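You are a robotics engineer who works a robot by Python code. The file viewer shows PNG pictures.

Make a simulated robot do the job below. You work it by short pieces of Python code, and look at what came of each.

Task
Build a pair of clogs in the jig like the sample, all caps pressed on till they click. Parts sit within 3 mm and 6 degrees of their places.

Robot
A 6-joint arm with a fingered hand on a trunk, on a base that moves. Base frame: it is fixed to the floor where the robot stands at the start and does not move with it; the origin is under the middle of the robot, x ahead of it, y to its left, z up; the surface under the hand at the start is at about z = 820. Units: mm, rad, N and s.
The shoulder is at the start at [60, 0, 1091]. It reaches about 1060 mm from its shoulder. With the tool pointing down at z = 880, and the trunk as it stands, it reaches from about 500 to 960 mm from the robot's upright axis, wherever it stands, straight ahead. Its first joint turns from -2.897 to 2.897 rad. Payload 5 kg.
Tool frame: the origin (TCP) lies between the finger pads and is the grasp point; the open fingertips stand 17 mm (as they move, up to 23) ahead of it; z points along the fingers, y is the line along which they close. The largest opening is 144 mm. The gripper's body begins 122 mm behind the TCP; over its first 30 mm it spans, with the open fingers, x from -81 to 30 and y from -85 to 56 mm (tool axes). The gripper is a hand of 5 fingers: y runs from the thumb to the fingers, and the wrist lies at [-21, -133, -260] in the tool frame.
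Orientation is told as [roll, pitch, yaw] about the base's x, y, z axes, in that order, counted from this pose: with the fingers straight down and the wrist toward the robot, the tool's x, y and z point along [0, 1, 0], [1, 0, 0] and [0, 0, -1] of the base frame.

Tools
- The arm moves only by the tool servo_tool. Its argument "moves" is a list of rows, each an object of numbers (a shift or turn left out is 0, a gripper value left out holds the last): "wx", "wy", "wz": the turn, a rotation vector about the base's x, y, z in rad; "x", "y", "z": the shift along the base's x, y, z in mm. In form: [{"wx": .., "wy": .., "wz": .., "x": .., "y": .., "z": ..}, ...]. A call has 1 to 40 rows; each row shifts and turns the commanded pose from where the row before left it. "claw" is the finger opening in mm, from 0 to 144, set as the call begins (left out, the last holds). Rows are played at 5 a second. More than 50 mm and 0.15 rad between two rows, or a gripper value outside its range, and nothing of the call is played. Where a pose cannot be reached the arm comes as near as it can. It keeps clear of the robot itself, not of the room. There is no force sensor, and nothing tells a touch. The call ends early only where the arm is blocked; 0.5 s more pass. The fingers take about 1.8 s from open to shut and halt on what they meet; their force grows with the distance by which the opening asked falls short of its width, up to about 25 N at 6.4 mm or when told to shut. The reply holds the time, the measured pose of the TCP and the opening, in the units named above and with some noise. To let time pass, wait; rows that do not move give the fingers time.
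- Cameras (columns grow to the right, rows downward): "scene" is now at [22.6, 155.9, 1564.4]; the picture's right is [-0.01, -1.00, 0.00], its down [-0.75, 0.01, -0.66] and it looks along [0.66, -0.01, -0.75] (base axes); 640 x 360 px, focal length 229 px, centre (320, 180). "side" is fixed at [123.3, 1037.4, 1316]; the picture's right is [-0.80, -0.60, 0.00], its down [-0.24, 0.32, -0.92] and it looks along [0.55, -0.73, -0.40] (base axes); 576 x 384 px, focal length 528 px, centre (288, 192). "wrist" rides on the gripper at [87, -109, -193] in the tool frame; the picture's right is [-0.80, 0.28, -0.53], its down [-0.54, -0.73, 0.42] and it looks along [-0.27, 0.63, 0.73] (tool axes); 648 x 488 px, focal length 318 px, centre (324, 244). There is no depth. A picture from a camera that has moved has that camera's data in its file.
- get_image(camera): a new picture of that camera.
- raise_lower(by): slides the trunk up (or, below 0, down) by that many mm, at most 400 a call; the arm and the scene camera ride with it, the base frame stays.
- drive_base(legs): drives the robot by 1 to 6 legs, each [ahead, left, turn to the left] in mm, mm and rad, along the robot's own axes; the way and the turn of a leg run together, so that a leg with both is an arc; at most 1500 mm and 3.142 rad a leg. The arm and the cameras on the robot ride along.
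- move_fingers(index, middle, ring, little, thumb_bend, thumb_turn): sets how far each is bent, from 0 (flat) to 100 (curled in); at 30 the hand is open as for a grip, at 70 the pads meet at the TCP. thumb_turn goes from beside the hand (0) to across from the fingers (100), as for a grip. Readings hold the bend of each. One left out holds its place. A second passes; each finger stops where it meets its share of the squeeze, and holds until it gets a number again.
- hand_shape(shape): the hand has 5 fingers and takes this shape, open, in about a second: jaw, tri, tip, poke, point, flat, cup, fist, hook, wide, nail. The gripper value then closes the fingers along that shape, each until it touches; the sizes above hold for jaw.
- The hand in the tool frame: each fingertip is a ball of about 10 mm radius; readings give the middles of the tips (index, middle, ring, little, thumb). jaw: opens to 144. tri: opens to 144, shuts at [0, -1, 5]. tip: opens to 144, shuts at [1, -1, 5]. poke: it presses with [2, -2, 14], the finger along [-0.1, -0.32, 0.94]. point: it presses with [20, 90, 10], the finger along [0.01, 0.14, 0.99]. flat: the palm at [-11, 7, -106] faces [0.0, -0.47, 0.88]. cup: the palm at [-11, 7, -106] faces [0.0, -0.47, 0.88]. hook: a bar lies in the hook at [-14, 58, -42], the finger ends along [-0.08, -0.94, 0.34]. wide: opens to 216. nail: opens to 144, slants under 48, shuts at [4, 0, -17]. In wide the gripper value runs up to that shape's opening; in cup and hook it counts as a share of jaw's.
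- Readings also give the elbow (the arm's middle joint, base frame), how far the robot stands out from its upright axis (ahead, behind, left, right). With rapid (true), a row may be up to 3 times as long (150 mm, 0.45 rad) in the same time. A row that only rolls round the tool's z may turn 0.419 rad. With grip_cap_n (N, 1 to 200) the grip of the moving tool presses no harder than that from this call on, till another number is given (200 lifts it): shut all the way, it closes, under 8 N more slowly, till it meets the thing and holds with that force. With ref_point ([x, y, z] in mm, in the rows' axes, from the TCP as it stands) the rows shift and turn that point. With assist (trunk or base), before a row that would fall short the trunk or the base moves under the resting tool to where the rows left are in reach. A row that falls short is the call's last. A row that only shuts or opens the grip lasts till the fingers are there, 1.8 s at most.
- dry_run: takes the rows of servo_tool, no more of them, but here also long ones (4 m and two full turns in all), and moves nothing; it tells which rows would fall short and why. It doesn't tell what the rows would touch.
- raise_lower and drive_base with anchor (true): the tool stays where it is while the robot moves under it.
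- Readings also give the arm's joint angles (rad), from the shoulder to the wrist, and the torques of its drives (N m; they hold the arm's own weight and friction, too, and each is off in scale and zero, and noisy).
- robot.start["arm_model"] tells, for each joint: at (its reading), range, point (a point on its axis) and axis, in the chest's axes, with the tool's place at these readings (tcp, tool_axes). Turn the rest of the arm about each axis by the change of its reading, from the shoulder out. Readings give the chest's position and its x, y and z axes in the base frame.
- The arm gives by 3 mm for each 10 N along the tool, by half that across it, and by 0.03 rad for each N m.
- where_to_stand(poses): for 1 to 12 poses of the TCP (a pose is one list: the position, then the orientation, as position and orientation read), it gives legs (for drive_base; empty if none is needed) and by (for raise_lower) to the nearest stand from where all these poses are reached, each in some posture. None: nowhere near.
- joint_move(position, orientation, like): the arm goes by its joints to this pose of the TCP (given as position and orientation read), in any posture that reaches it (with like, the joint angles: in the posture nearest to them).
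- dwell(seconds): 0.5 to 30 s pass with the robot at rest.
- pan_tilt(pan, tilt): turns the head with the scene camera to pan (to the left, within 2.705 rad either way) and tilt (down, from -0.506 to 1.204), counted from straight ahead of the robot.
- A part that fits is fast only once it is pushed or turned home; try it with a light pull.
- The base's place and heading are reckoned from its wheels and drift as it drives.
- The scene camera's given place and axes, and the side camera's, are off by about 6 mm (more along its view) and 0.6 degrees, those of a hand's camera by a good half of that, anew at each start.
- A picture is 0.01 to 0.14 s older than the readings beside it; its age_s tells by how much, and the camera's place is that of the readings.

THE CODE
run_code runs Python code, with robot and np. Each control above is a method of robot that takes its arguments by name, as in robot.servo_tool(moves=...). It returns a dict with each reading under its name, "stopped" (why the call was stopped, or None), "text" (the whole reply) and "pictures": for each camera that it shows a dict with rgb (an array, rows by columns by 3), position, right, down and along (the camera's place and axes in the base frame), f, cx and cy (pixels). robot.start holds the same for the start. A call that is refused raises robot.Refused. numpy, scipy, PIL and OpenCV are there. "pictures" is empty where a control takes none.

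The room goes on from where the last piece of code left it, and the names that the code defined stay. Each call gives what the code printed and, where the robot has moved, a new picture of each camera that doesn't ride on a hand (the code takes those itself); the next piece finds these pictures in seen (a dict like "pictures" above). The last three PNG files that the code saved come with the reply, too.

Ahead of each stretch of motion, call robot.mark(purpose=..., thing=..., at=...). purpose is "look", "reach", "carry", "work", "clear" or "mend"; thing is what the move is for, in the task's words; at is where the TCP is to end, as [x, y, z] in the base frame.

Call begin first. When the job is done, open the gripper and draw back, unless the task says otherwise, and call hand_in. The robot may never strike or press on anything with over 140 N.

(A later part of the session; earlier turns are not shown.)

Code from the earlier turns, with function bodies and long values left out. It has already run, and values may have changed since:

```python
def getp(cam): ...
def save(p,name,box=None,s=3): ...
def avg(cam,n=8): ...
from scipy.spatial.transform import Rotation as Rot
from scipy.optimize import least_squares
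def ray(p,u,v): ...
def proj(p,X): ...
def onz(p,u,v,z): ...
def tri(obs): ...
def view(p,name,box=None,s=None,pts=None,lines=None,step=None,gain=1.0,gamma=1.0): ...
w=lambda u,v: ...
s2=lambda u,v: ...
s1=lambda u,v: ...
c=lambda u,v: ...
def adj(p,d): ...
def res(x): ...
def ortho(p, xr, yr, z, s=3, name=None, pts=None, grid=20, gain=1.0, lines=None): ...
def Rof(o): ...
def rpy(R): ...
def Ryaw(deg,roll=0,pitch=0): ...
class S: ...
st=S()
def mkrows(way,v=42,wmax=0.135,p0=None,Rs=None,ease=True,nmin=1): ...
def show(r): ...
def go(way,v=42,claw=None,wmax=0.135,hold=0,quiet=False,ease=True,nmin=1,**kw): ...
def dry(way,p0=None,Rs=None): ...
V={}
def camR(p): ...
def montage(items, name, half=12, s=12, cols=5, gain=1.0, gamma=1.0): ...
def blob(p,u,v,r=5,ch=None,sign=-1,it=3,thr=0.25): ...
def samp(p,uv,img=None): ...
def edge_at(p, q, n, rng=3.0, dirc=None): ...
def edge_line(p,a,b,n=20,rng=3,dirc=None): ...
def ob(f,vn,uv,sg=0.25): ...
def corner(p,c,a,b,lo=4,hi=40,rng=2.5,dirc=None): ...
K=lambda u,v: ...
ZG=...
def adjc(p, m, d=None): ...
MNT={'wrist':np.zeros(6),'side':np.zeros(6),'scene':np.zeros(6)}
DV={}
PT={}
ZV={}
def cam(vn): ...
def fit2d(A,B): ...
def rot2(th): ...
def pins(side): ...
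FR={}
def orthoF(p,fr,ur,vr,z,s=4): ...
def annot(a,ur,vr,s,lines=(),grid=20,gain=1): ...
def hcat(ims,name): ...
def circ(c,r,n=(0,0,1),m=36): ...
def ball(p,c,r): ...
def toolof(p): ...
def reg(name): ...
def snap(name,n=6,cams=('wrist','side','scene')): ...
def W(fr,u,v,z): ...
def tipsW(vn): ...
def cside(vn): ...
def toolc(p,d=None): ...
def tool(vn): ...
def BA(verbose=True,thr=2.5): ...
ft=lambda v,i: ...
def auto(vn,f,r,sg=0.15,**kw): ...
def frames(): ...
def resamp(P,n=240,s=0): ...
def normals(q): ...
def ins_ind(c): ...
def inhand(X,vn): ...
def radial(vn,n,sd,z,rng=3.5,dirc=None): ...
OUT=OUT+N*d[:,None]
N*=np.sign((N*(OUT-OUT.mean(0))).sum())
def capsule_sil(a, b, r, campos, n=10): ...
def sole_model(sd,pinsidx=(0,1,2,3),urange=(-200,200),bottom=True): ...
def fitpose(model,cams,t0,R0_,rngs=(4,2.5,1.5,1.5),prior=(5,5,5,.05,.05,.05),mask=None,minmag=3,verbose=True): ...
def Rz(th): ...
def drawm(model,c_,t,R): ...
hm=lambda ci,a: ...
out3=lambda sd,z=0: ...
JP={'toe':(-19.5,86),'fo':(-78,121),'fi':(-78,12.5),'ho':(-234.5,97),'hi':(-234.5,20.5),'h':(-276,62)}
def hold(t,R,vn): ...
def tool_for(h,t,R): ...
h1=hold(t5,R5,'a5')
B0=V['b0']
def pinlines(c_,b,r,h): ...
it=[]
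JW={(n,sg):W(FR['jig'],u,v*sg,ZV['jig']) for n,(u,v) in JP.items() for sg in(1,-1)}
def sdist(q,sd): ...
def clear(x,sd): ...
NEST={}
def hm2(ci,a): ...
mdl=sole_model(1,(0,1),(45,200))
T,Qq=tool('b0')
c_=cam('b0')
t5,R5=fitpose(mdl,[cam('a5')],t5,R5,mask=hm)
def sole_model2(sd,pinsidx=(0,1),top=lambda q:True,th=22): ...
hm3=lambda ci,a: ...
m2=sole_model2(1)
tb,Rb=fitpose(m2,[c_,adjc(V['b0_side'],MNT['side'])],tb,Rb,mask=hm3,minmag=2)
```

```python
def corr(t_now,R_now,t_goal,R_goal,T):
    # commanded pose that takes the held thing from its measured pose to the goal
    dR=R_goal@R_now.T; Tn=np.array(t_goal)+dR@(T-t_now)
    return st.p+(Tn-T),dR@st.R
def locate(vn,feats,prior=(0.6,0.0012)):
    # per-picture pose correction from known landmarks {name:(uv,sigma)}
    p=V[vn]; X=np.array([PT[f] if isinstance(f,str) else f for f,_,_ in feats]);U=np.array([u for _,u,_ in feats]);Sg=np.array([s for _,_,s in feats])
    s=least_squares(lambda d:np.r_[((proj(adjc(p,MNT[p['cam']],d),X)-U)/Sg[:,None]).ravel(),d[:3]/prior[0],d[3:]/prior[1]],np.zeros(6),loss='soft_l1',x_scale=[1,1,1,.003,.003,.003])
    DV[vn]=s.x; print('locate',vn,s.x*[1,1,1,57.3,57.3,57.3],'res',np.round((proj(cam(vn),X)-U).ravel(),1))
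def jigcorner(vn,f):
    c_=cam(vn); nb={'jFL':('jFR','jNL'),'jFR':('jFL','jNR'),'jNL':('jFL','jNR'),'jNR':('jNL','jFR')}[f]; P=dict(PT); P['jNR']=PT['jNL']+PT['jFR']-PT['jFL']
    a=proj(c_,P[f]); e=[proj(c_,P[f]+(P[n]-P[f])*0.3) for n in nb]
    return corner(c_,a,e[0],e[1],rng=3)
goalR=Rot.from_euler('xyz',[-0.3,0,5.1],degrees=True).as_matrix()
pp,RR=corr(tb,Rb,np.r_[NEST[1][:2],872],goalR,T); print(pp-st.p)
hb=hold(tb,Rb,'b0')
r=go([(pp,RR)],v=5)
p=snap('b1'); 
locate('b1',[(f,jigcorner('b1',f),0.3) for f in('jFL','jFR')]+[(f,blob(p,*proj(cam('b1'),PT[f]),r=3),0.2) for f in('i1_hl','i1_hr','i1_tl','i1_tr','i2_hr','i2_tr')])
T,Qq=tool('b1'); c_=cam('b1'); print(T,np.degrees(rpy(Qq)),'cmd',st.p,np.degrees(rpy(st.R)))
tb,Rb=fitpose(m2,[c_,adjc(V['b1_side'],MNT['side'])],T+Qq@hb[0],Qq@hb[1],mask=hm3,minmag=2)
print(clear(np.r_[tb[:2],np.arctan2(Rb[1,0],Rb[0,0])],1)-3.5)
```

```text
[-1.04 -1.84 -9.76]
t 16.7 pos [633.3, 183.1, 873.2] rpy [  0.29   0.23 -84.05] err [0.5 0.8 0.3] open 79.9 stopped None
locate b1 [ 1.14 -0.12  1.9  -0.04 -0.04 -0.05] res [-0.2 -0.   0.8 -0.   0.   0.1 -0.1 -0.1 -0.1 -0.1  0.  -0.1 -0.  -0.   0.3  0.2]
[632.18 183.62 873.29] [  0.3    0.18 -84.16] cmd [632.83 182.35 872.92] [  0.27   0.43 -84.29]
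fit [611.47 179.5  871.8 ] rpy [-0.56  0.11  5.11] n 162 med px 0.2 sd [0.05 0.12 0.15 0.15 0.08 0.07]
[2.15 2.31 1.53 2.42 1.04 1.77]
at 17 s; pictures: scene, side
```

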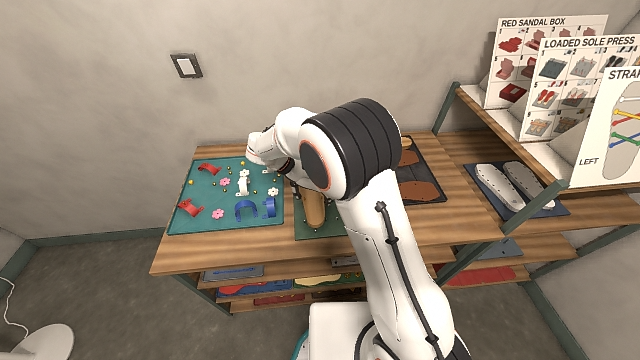

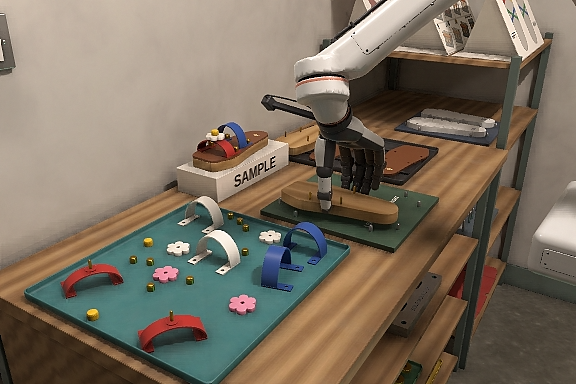

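```python
r=go([(st.p+[0,0.3,-(871.8-855.6)-0.8],None)],v=6); print(r['joint torques'],st.log[-2][2]['joint torques'])
p=snap('b2'); 
def lm(vn,names,r=3): return [(f,blob(V[vn],*proj(cam(vn),PT[f]),r=r),0.2) for f in names]
locate('b2',[(f,jigcorner('b2',f),0.3) for f in('jFL','jFR')]+lm('b2',('i1_hl','i1_hr','i1_tl','i1_tr','i2_hr','i2_tr')),prior=(1,0.0012))
T,Qq=tool('b2'); c_=cam('b2'); print(T,np.degrees(rpy(Qq)),'cmd',st.p,np.degrees(rpy(st.R)))
tb,Rb=fitpose(m2,[c_,adjc(V['b2_side'],MNT['side'])],T+Qq@hb[0],Qq@hb[1],mask=hm3,minmag=2)
hcat([view(V['b2'],None,(110,150,470,450),2.2,lines=[proj(c_,out3(1,z)@Rb.T+tb) for z in(0,)]),view(V['b2_side'],None,(260,170,410,250),5)],'w.png')
```

```text
t 17.8 pos [632.6, 184.4, 856.9] rpy [  0.29   0.11 -84.05] err [-0.2  1.8  1. ] open 79.3 stopped None
[-0.47, -27.44, 0.52, -12.54, -2.1, 0.73, 0.02] [-0.3, -28.52, 0.31, -13.34, -2.49, 0.68, 0.1]
locate b2 [-0.46  0.75  0.81 -0.01 -0.01  0.03] res [-0.   0.2  0.6 -0.3 -0.2  0.  -0.2 -0.1 -0.1 -0.1  0.1  0.1  0.  -0.1  0.4  0.2]
[631.79 184.42 857.36] [  0.3    0.15 -84.11] cmd [632.83 182.65 855.92] [  0.27   0.43 -84.29]
fit [611.12 180.35 856.42] rpy [-0.51  0.24  5.23] n 170 med px 0.25 sd [0.06 0.11 0.15 0.18 0.07 0.09]
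at 18 s; pictures: scene, side, w.png
```

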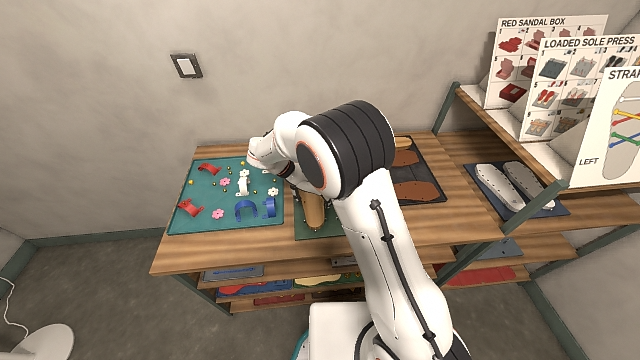

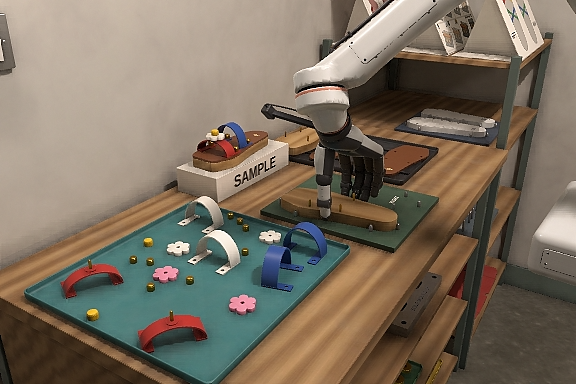

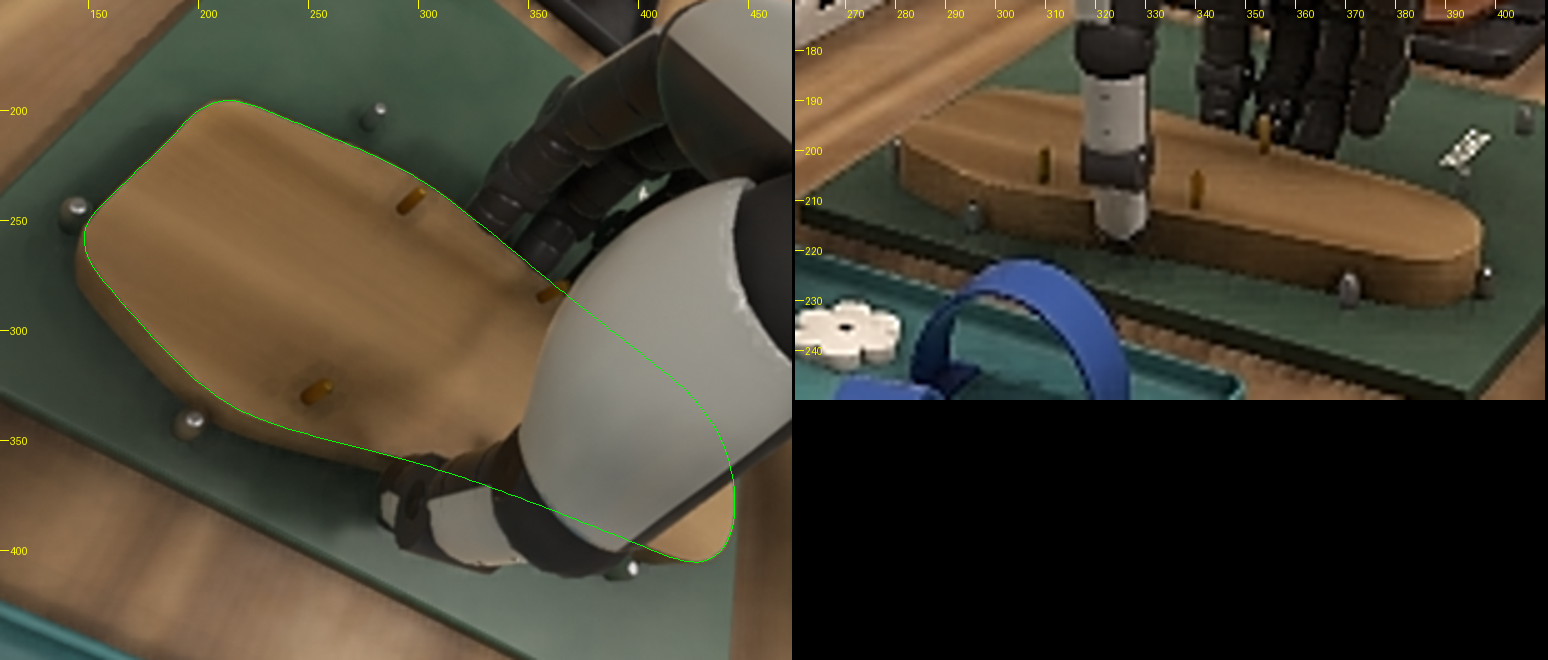

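```python
hcat([view(V['a1_scene'],None,(0,30,240,270),3),view(V['side'],None,(0,0,340,270),2.6)],'w.png')
c2=cam('a2')
for u,v in ((255,117),(300,158),(380,218)): print(onz(c2,u,v,821))
view(V['a2'],'w2.png',(220,80,420,240),5)
```

```text
[1052.79   -9.2   821.  ]
[1049.14 -100.69  821.  ]
[1068.17 -269.45  821.  ]
at 18 s; pictures: w.png, w2.png
```

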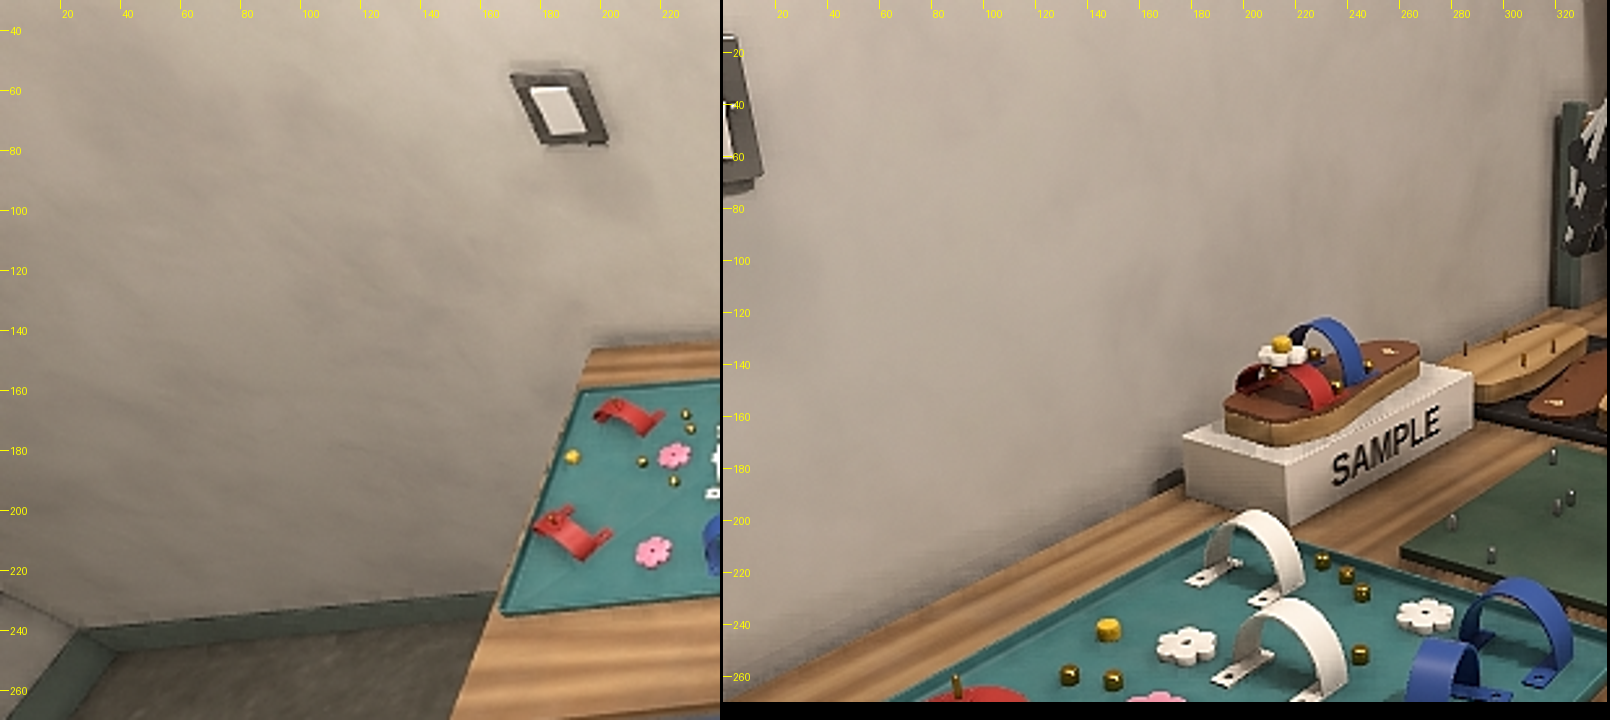

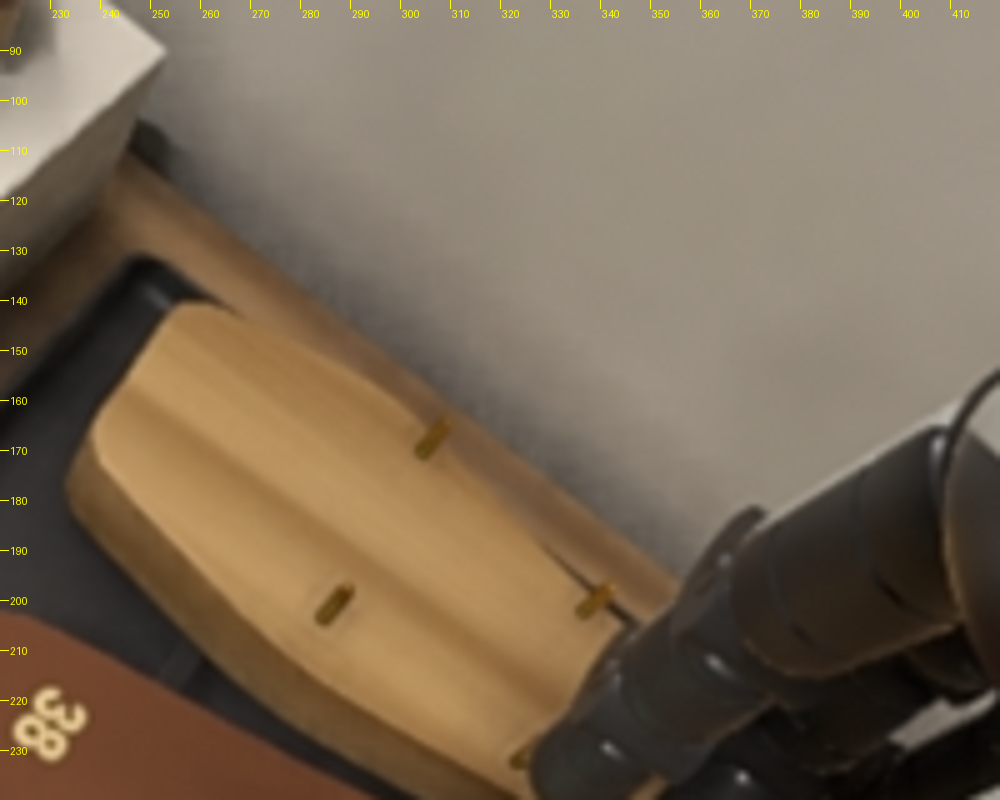

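```python
robot.mark(purpose="clear",thing="left sole",at=[float(st.p[0]),float(st.p[1]),900])
r=go([(st.p,None)],claw=102,hold=2)
g=W(FR['s2'],22,-1.3,895); print(g)
robot.mark(purpose="reach",thing="right sole",at=[float(g[0]),float(g[1]),853])
r=go([(st.p+[0,0,40],None),((790,-20,930),Ryaw(-38)),(g+[-12,8,14],Ryaw(3)),(g,Ryaw(5.3))],v=[22,42,42,20],wmax=0.13)
p=snap('c0'); c_=cam('c0')
view(p,'w.png',lines=[proj(c_,out3(-1)@Rz(FR['s2'][1]).T+np.r_[FR['s2'][0],ZV['sole']])]+[ball(c_,f,10) for f in tipsW('c0')],pts=proj(c_,[PT[f] for f in PT if f[:2]!='s1']),gamma=0.8)
```

```text
t 19.3 pos [632.5, 184.5, 856.9] rpy [  0.29   0.23 -84.05] err [-0.3  1.9  1. ] open 102.3 stopped None
[ 957.02 -162.58  895.  ]
t 23.9 pos [955.0, -160.5, 896.6] rpy [0.11 0.   5.44] err [-2.   2.1  1.6] open 102.3 stopped None
at 24 s; pictures: scene, side, w.png
```

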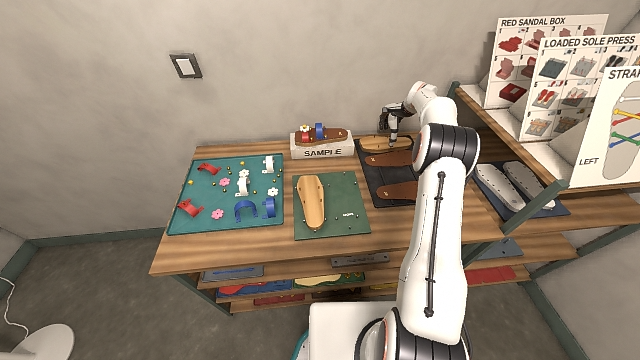

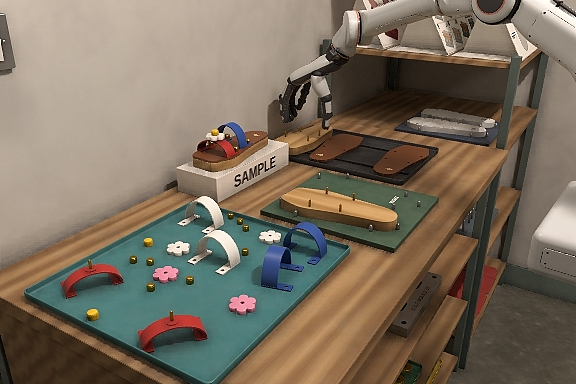

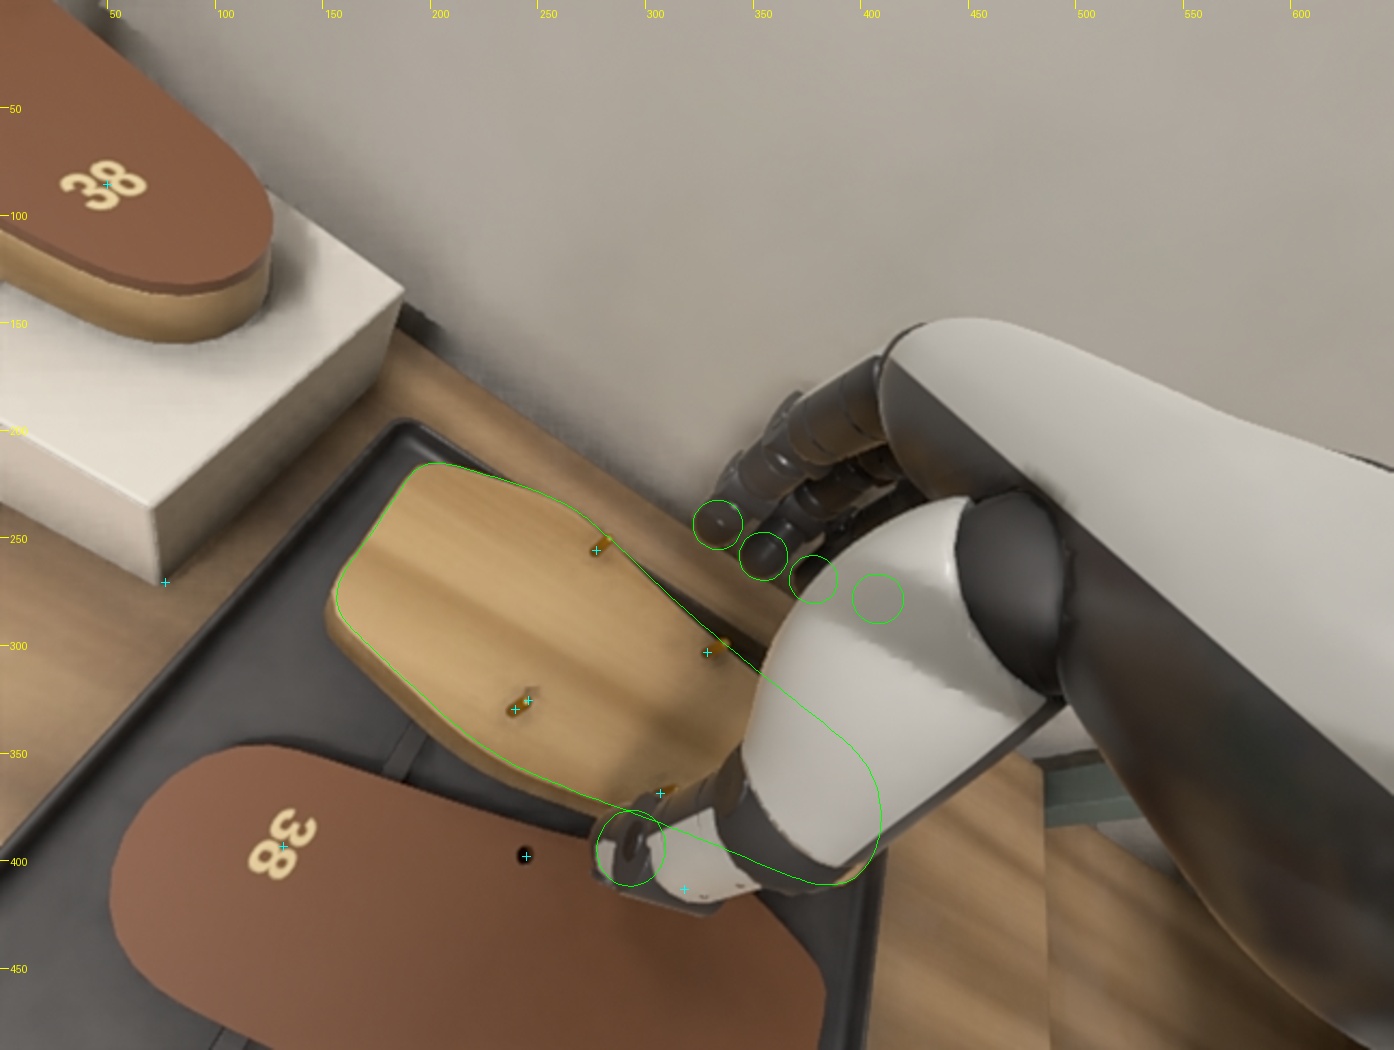

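```python
auto('c0','i2_hl',7); auto('c0','i2_38',24,0.4,ch=[0,1,0],sign=1); auto('c0','s38',25,0.5,ch=[0,1,0],sign=1); ob('boxN','c0',K(160,586),0.6)
g=W(FR['s2'],22,-1.8,852.2)+[0.5,-1,0]
r=go([(g,None)],v=16)
r=go([(g,None)],claw=72,hold=3); print(r['fingertips'])
p=snap('c1')
robot.mark(purpose="carry",thing="right sole",at=[645,62,856])
r=go([(g+[-3,0,45],None)],v=16); print(r['fingertips'])
p=snap('c2')
for vn in('c1','c2'): auto(vn,'i2_hl',7); auto(vn,'i2_38',27,0.4,ch=[0,1,0],sign=1); auto(vn,'s38',30,0.5,ch=[0,1,0],sign=1) if vn=='c2' else None
m2r=sole_model2(-1)
T,Qq=tool('c2'); c_=cam('c2')
tb,Rb=fitpose(m2r,[c_,adjc(V['c2_side'],MNT['side'])],np.r_[FR['s2'][0],ZV['sole']]+[-3,0,45],Rz(FR['s2'][1]),mask=hm3,minmag=2)
hcat([view(V['c2'],None,(110,150,470,450),2.2,lines=[proj(c_,out3(-1,z)@Rb.T+tb) for z in(0,)]),view(V['c2_side'],None,(260,80,360,160),7,lines=[proj(cam('side'),out3(-1,z)@Rb.T+tb) for z in(0,-22)])],'w.png')
```

```text
t 25.3 pos [957.7, -161.9, 853.4] rpy [ 0.17 -0.17  5.44] err [-0.3  1.6  1.2] open 102.4 stopped None
t 27.0 pos [957.5, -163.1, 853.2] rpy [ 0.06 -0.11  5.27] err [-0.5  0.4  1. ] open 81.4 stopped None
[[9.1, 54.3, 5.9], [-15.4, 50.6, 5.0], [-39.8, 47.3, 0.5], [-61.5, 48.2, -16.9], [-0.2, -51.8, 4.3]]
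t 28.4 pos [955.5, -161.9, 898.7] rpy [ 0.   -0.06  5.39] err [0.5 1.6 1.5] open 80.4 stopped None
[[9.1, 54.3, 5.9], [-15.4, 50.6, 5.0], [-38.7, 46.1, -0.2], [-61.5, 48.2, -16.9], [1.1, -51.4, 4.3]]
fit [ 957.11 -182.79  897.88] rpy [ 0.19  0.02 95.36] n 166 med px 0.2 sd [0.19 0.07 0.31 0.15 0.14 0.11]
at 28 s; pictures: scene, side, w.png
```

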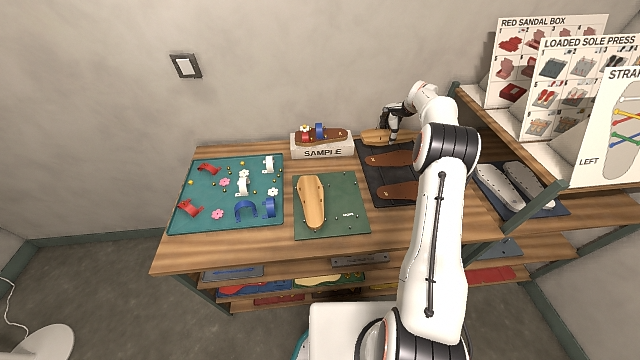

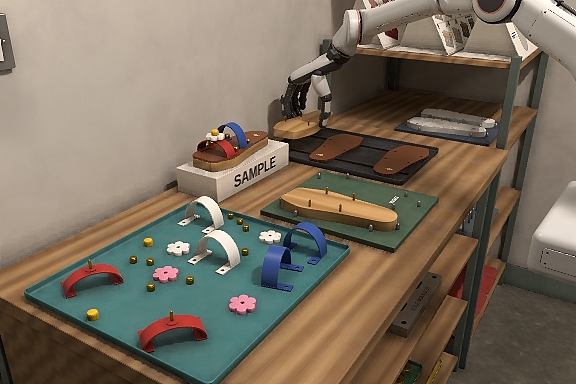

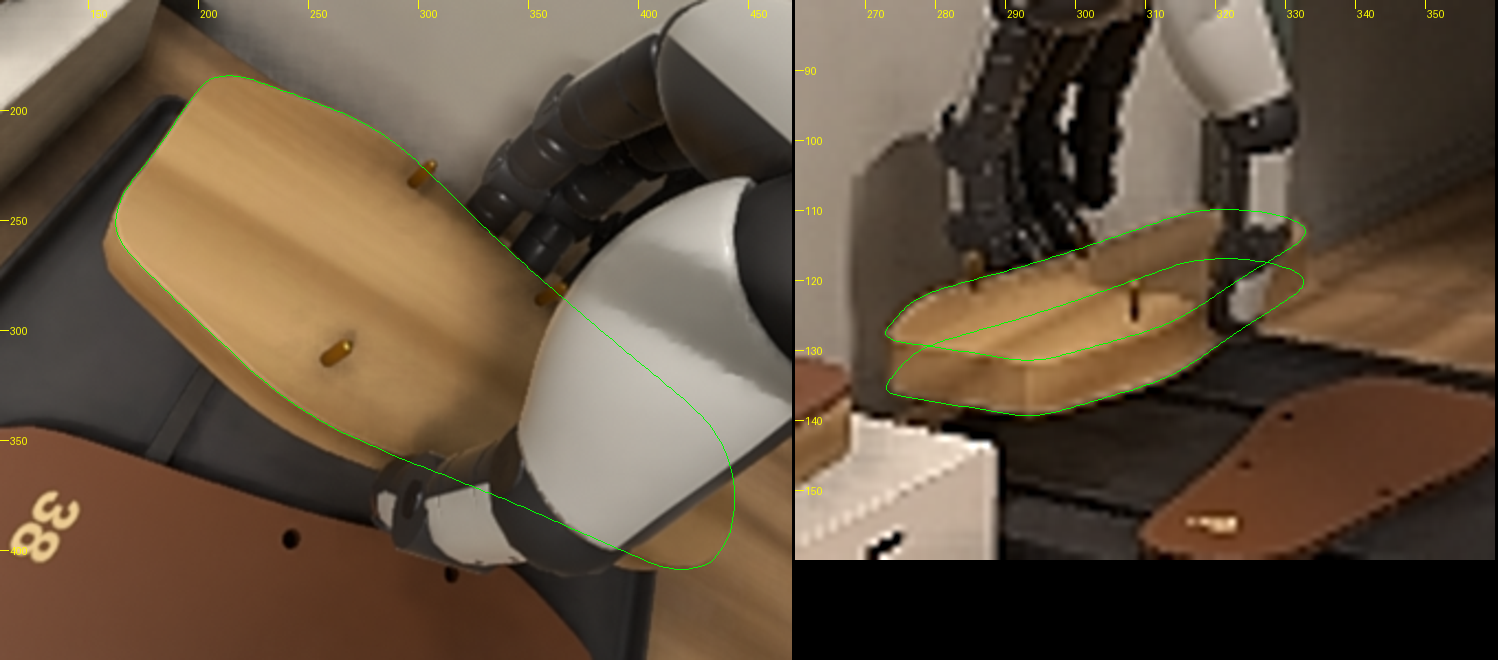

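```python
h2=hold(tb,Rb,'c2')
tp,Q=tool_for(h2,np.r_[NEST[-1][:2],876],Rz(np.radians(5.2))); print(tp,np.degrees(rpy(Q)))
tp=tp+[0.6,-1.2,-0.5]
r=go([((840,-150,912),Ryaw(-15)),((730,-30,912),Ryaw(-58)),(tp+[8,-8,14],Ryaw(-82)),(tp,Q)],v=[38,38,38,14],wmax=0.13)
p=snap('c3'); c_=cam('c3')
T,Qq=tool('c3')
view(p,'w.png',lines=[proj(c_,out3(-1)@(Qq@h2[1]).T+T+Qq@h2[0]),proj(c_,out3(1)@Rz(np.radians(5.2)).T+[611.2,180.3,855.6])]+sum([pinlines(c_,b,3.5,15) for b in JW.values()],[]),pts=proj(c_,[PT[f] for f in PT if f[0]!='s']),gamma=0.8)
```

```text
[643.02  61.99 875.84] [  0.09  -0.26 -84.77]
t 32.5 pos [643.0, 61.7, 875.8] rpy [  0.06  -0.4  -84.68] err [-0.6  0.9  0.5] open 80.3 stopped None
at 33 s; pictures: scene, side, w.png
```

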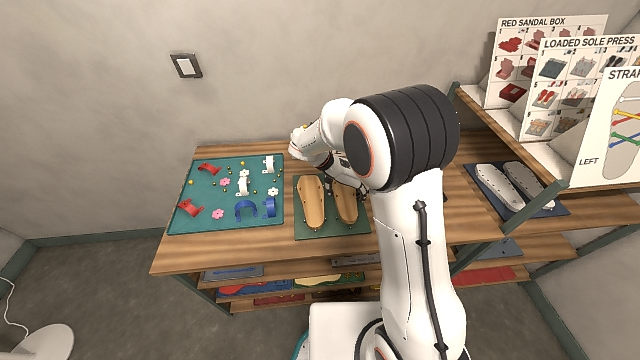

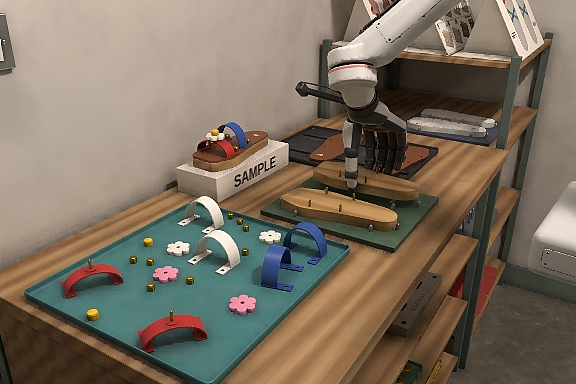

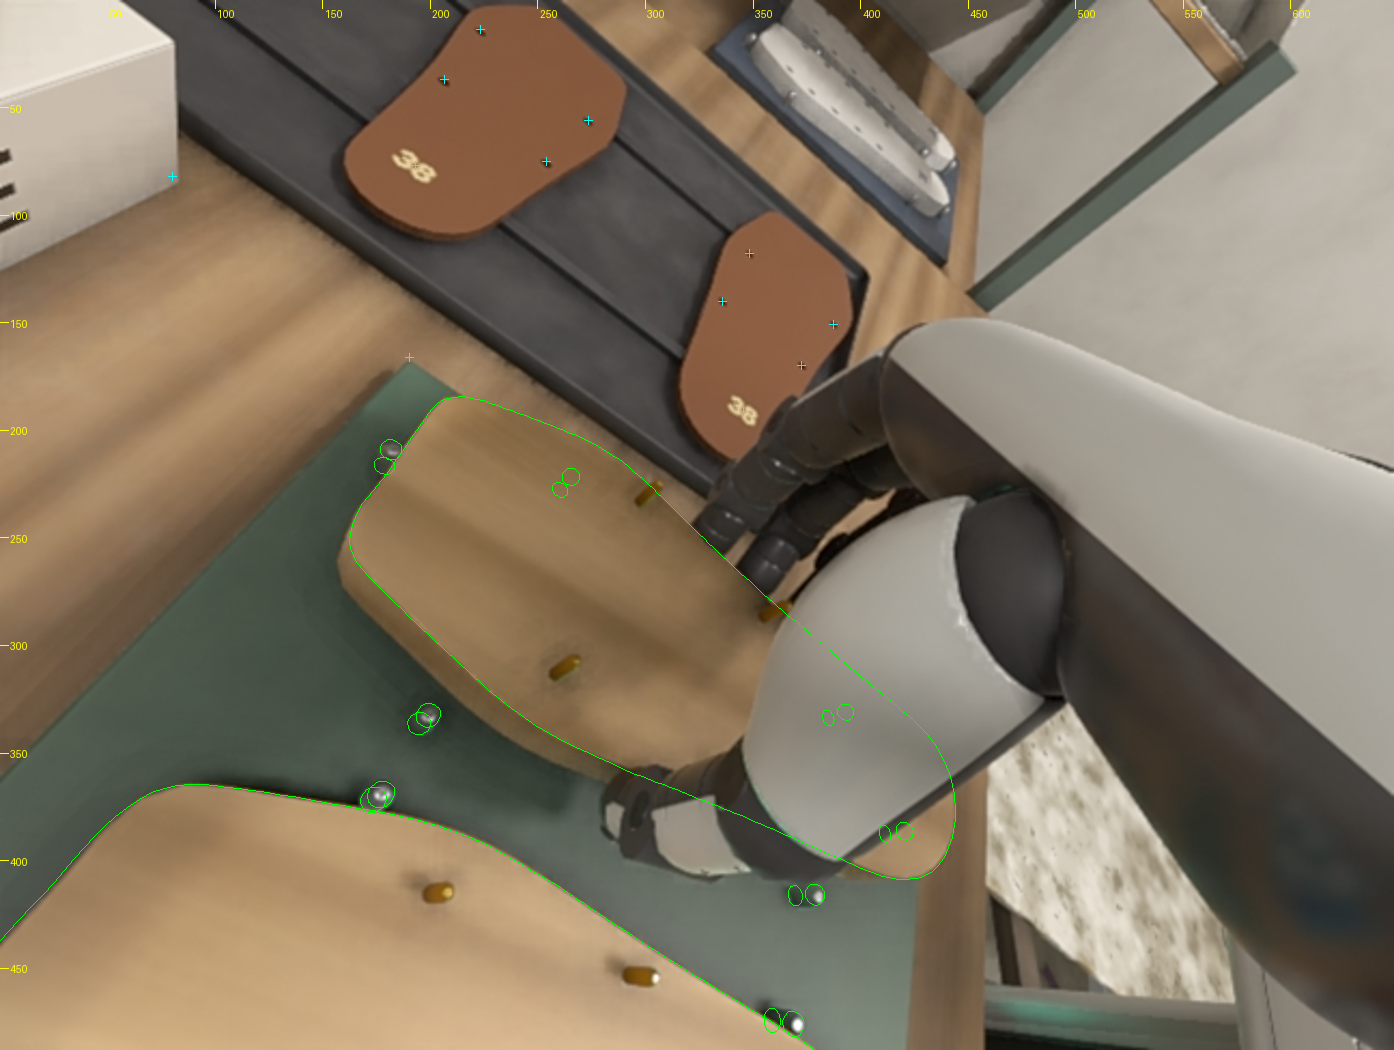

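```python
ins_all=('i1_hl','i1_hr','i1_tl','i1_tr','i2_hr','i2_tr','i2_hl','i2_tl')
for f,uv,sg in lm('c3',ins_all,3.5): ob(f,'c3',uv,0.2)
ob('jFR','c3',corner(p,K(409,362),K(0,780),K(455,393),hi=22),0.4)
ob('boxN','c3',K(178,181),0.8); ob('boxN','b0',K(382,103),0.8)
for vn in('b1','b2'):
    for f,uv,sg in lm(vn,('i1_hl','i1_hr','i1_tl','i1_tr','i2_hr','i2_tr')): ob(f,vn,uv,0.2)
    for f in('jFL','jFR'): ob(f,vn,jigcorner(vn,f),0.35)
# jig pin top centres read from the zoomed pictures
c_=cam('c3')
it=[(p,proj(c_,JW[q]+[0,0,7]),str(q),None,pinlines(c_,JW[q],3.5,15)) for q in (('toe',-1),('fi',-1),('fi',1),('hi',-1),('hi',1))]
montage(it,'m.png',13,11,5,gamma=0.75)
T,Qq=tool('c3')
tb,Rb=fitpose(m2r,[c_,adjc(V['c3_side'],MNT['side'])],T+Qq@h2[0],Qq@h2[1],mask=hm3,minmag=2); print(NEST[-1])
print(clear(np.r_[tb[:2],np.arctan2(Rb[1,0],Rb[0,0])],-1)-3.5)
```

```text
fit [621.78  59.59 874.92] rpy [-0.45  0.05  5.04] n 171 med px 0.15 sd [0.05 0.14 0.13 0.19 0.07 0.08]
[622.41  60.31   0.09]
[2.77 0.95 3.03 1.31 2.02 1.25]
at 33 s; pictures: m.png
```

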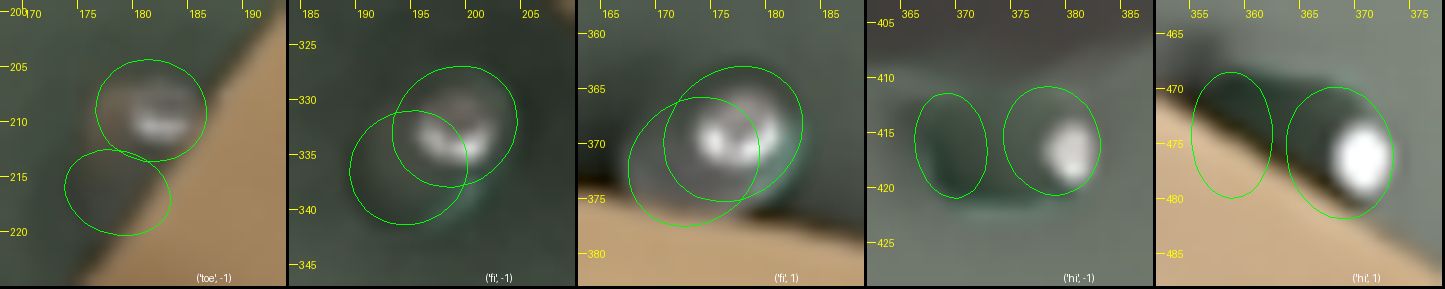

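```python
hb=hold(tb,Rb,'c3')
r=go([(st.p+[0.5,0.7,-5],None),(st.p+[0.5,0.7,-(874.9-855.6)-1.0],None)],v=6); print(r['joint torques'],st.log[-2][2]['joint torques'])
p=snap('c4'); locate('c4',lm('c4',('i1_hl','i1_hr','i1_tl','i1_tr','i2_hr','i2_tr'),3.5),prior=(1,0.0012))
T,Qq=tool('c4'); c_=cam('c4')
tb,Rb=fitpose(m2r,[c_,adjc(V['c4_side'],MNT['side'])],T+Qq@hb[0],Qq@hb[1],mask=hm3,minmag=2)
hcat([view(V['c4'],None,(110,150,470,488),2.2,lines=[proj(c_,out3(-1,z)@Rb.T+tb) for z in(0,)]),view(V['c4_side'],None,(280,150,430,240),5)],'w.png')
```

```text
t 34.0 pos [644.8, 62.5, 857.4] rpy [  0.17  -0.29 -84.68] err [0.7 1.  2.4] open 80.2 stopped None
[0.15, -25.98, 0.1, -11.98, -2.13, 0.61, 0.11] [0.38, -25.77, 0.25, -12.94, -2.38, 0.56, 0.12]
locate c4 [ 0.39 -0.23  0.87 -0.03 -0.01 -0.01] res [-0.1 -0.   0.   0.1 -0.  -0.1  0.1 -0.1 -0.1 -0.1  0.4  0.1]
fit [623.52  60.73 855.78] rpy [-0.33 -0.09  4.98] n 164 med px 0.2 sd [0.06 0.17 0.17 0.18 0.09 0.09]
at 34 s; pictures: scene, side, w.png
```

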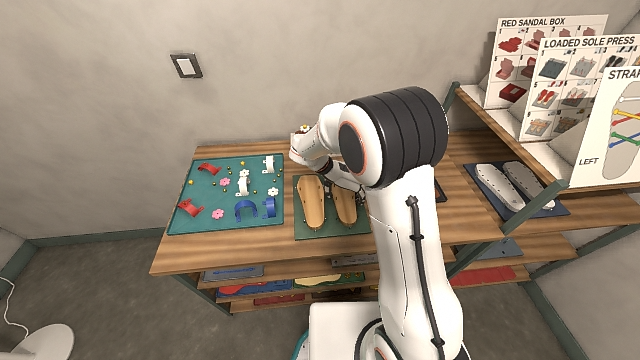

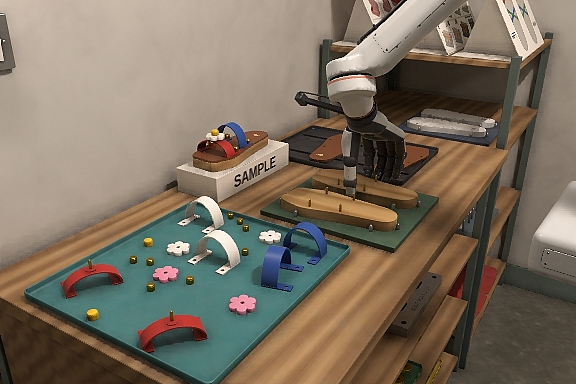

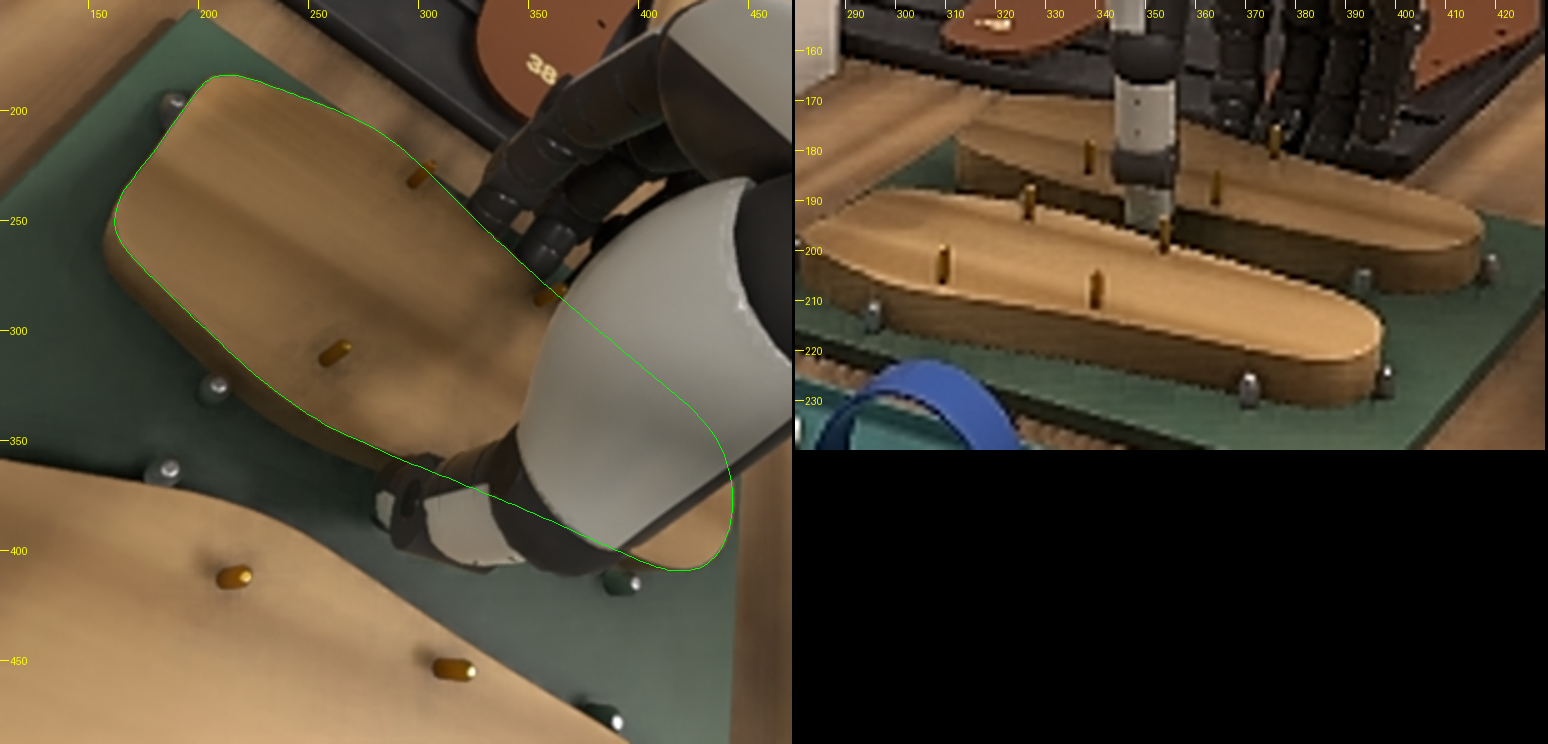

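```python
robot.mark(purpose="clear",thing="right sole",at=[648,50,920])
r=go([(st.p,None)],claw=97,hold=2)
r=go([(st.p+[0,0,32],None),((648,45,920),Ryaw(-78))],v=24)
robot.mark(purpose="reach",thing="right insole",at=[676,-202,838])
def shape(s):
    r=robot.hand_shape(shape=s); st.last=r; print(r['shape'],r['opening'],r['fingertips'],r['bend']); return r
r=shape('tri')
p=snap('d0'); c_=cam('d0')
SOLE={1:(np.array([611.2,180.3,855.6]),Rz(np.radians(5.2))),-1:(np.array([623.4,60.6,855.6]),Rz(np.radians(5.0)))}
def pinsW(sd,z=0): t,R=SOLE[sd]; return np.c_[pins(sd),np.full(4,z)]@R.T+t
view(p,'w.png',lines=[proj(c_,out3(sd)@SOLE[sd][1].T+SOLE[sd][0]) for sd in(1,-1)]+[ball(c_,f,10) for f in tipsW('d0')],pts=proj(c_,[PT[f] for f in PT if f[0]!='s']+list(pinsW(1))+list(pinsW(-1))),gamma=0.8)
```

```text
t 35.5 pos [644.3, 61.5, 855.2] rpy [  0.06  -0.4  -84.68] err [0.2 0.  0.2] open 97.7 stopped None
t 36.8 pos [647.8, 45.1, 921.2] rpy [  0.06  -0.17 -77.69] err [-0.2  0.1  1.2] open 97.7 stopped None
tri 135.3 [[11.1, 74.9, 6.6], [-12.4, 82.2, 5.6], [-34.7, -11.5, -72.3], [-51.9, -12.9, -81.3], [-0.2, -81.0, 2.5]] [32.0, 30.0, 92.0, 93.0, 34.0, 98.0]
at 39 s; pictures: scene, side, w.png
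```

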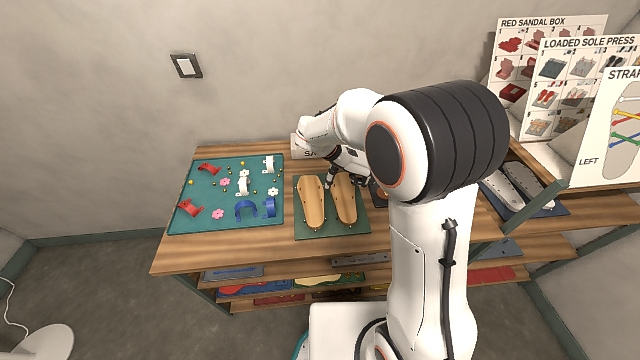

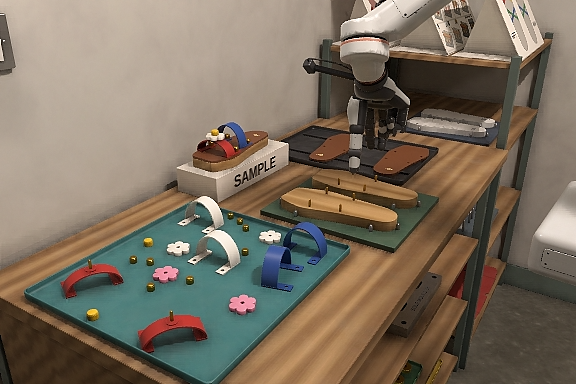

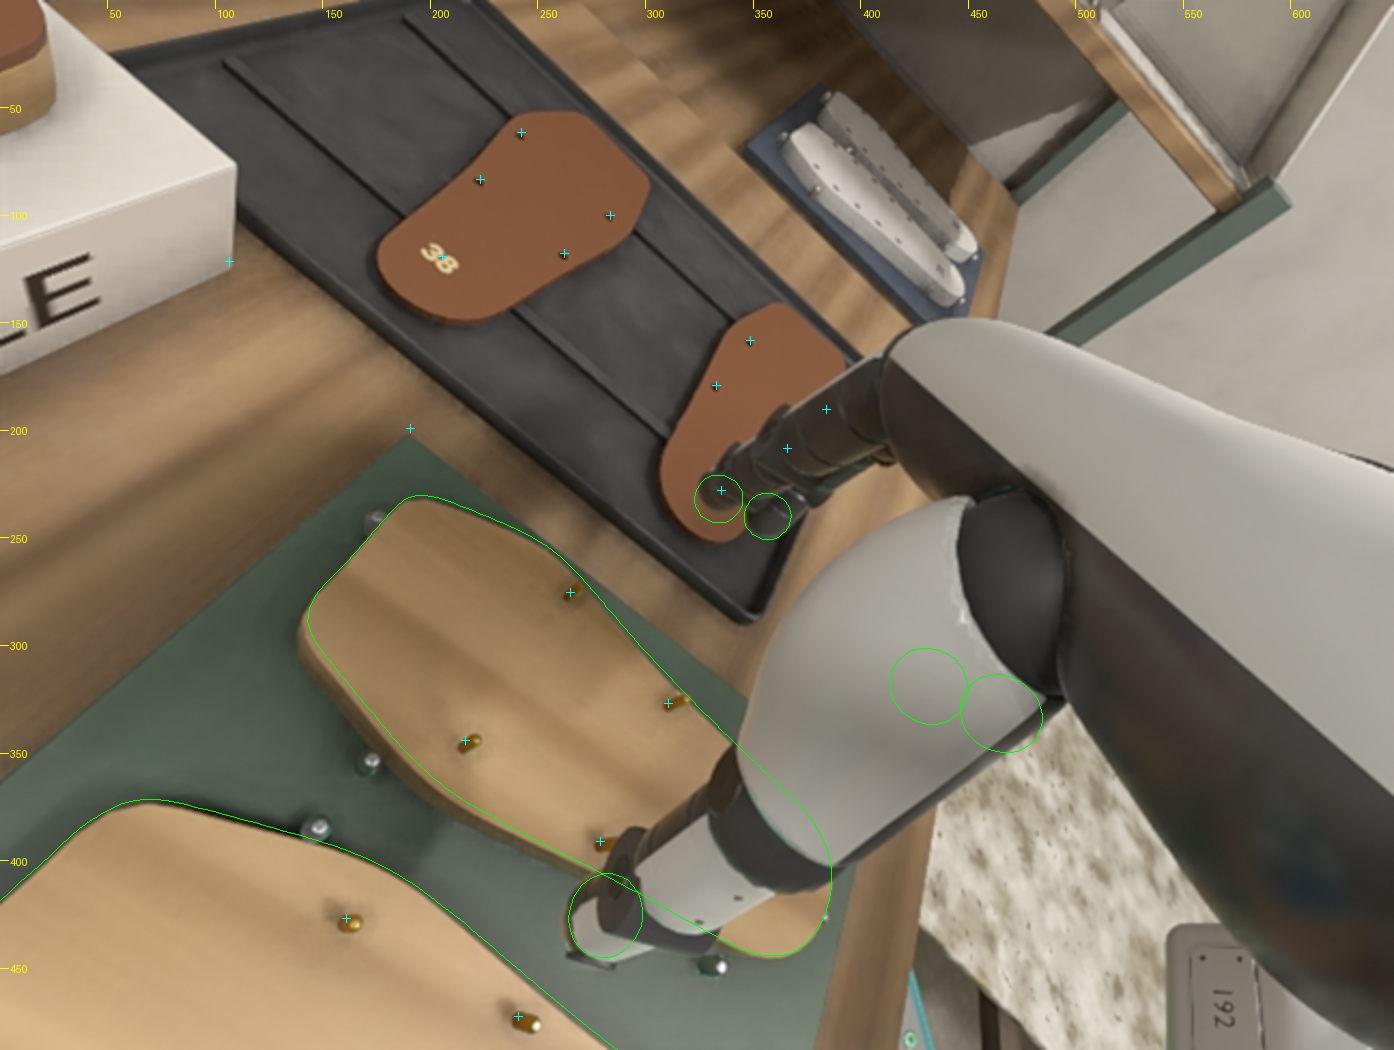

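```python
g=W(FR['i1'],24,-1.3,868); print(g)
r=go([(g+[0,12,14],Ryaw(0)),(g,Ryaw(5.2))],v=[38,14],claw=104); print(r['fingertips'])
p=snap('d1'); c_=cam('d1')
for vn,names in (('d0',('i2_hr','i2_tr','i2_hl','i2_tl','i1_hl','i1_tl')),('c4',('i1_hl','i1_hr','i1_tl','i1_tr','i2_hr','i2_tr'))):
    for f,uv,sg in lm(vn,names,3.8): ob(f,vn,uv,0.2)
view(p,'w.png',lines=[proj(c_,out3(-1)@Rz(FR['i1'][1]).T+np.r_[FR['i1'][0],ZV['ins']])]+[ball(c_,f,10) for f in tipsW('d1')],pts=proj(c_,[PT[f] for f in PT if f[0]!='s']+list(pinsW(1))+list(pinsW(-1))),gamma=0.7)
```

```text
[ 674.96 -203.94  868.  ]
t 43.8 pos [668.1, -136.3, 890.5] rpy [  0.34  -0.17 -17.59] err [-6.9 67.6 22.5] open 104.3 stopped None
[[12.0, 61.1, 6.2], [-11.6, 61.3, 5.5], [-35.4, -10.5, -77.8], [-52.1, -11.3, -88.2], [0.3, -63.5, 4.4]]
at 44 s; pictures: scene, side, w.png
```

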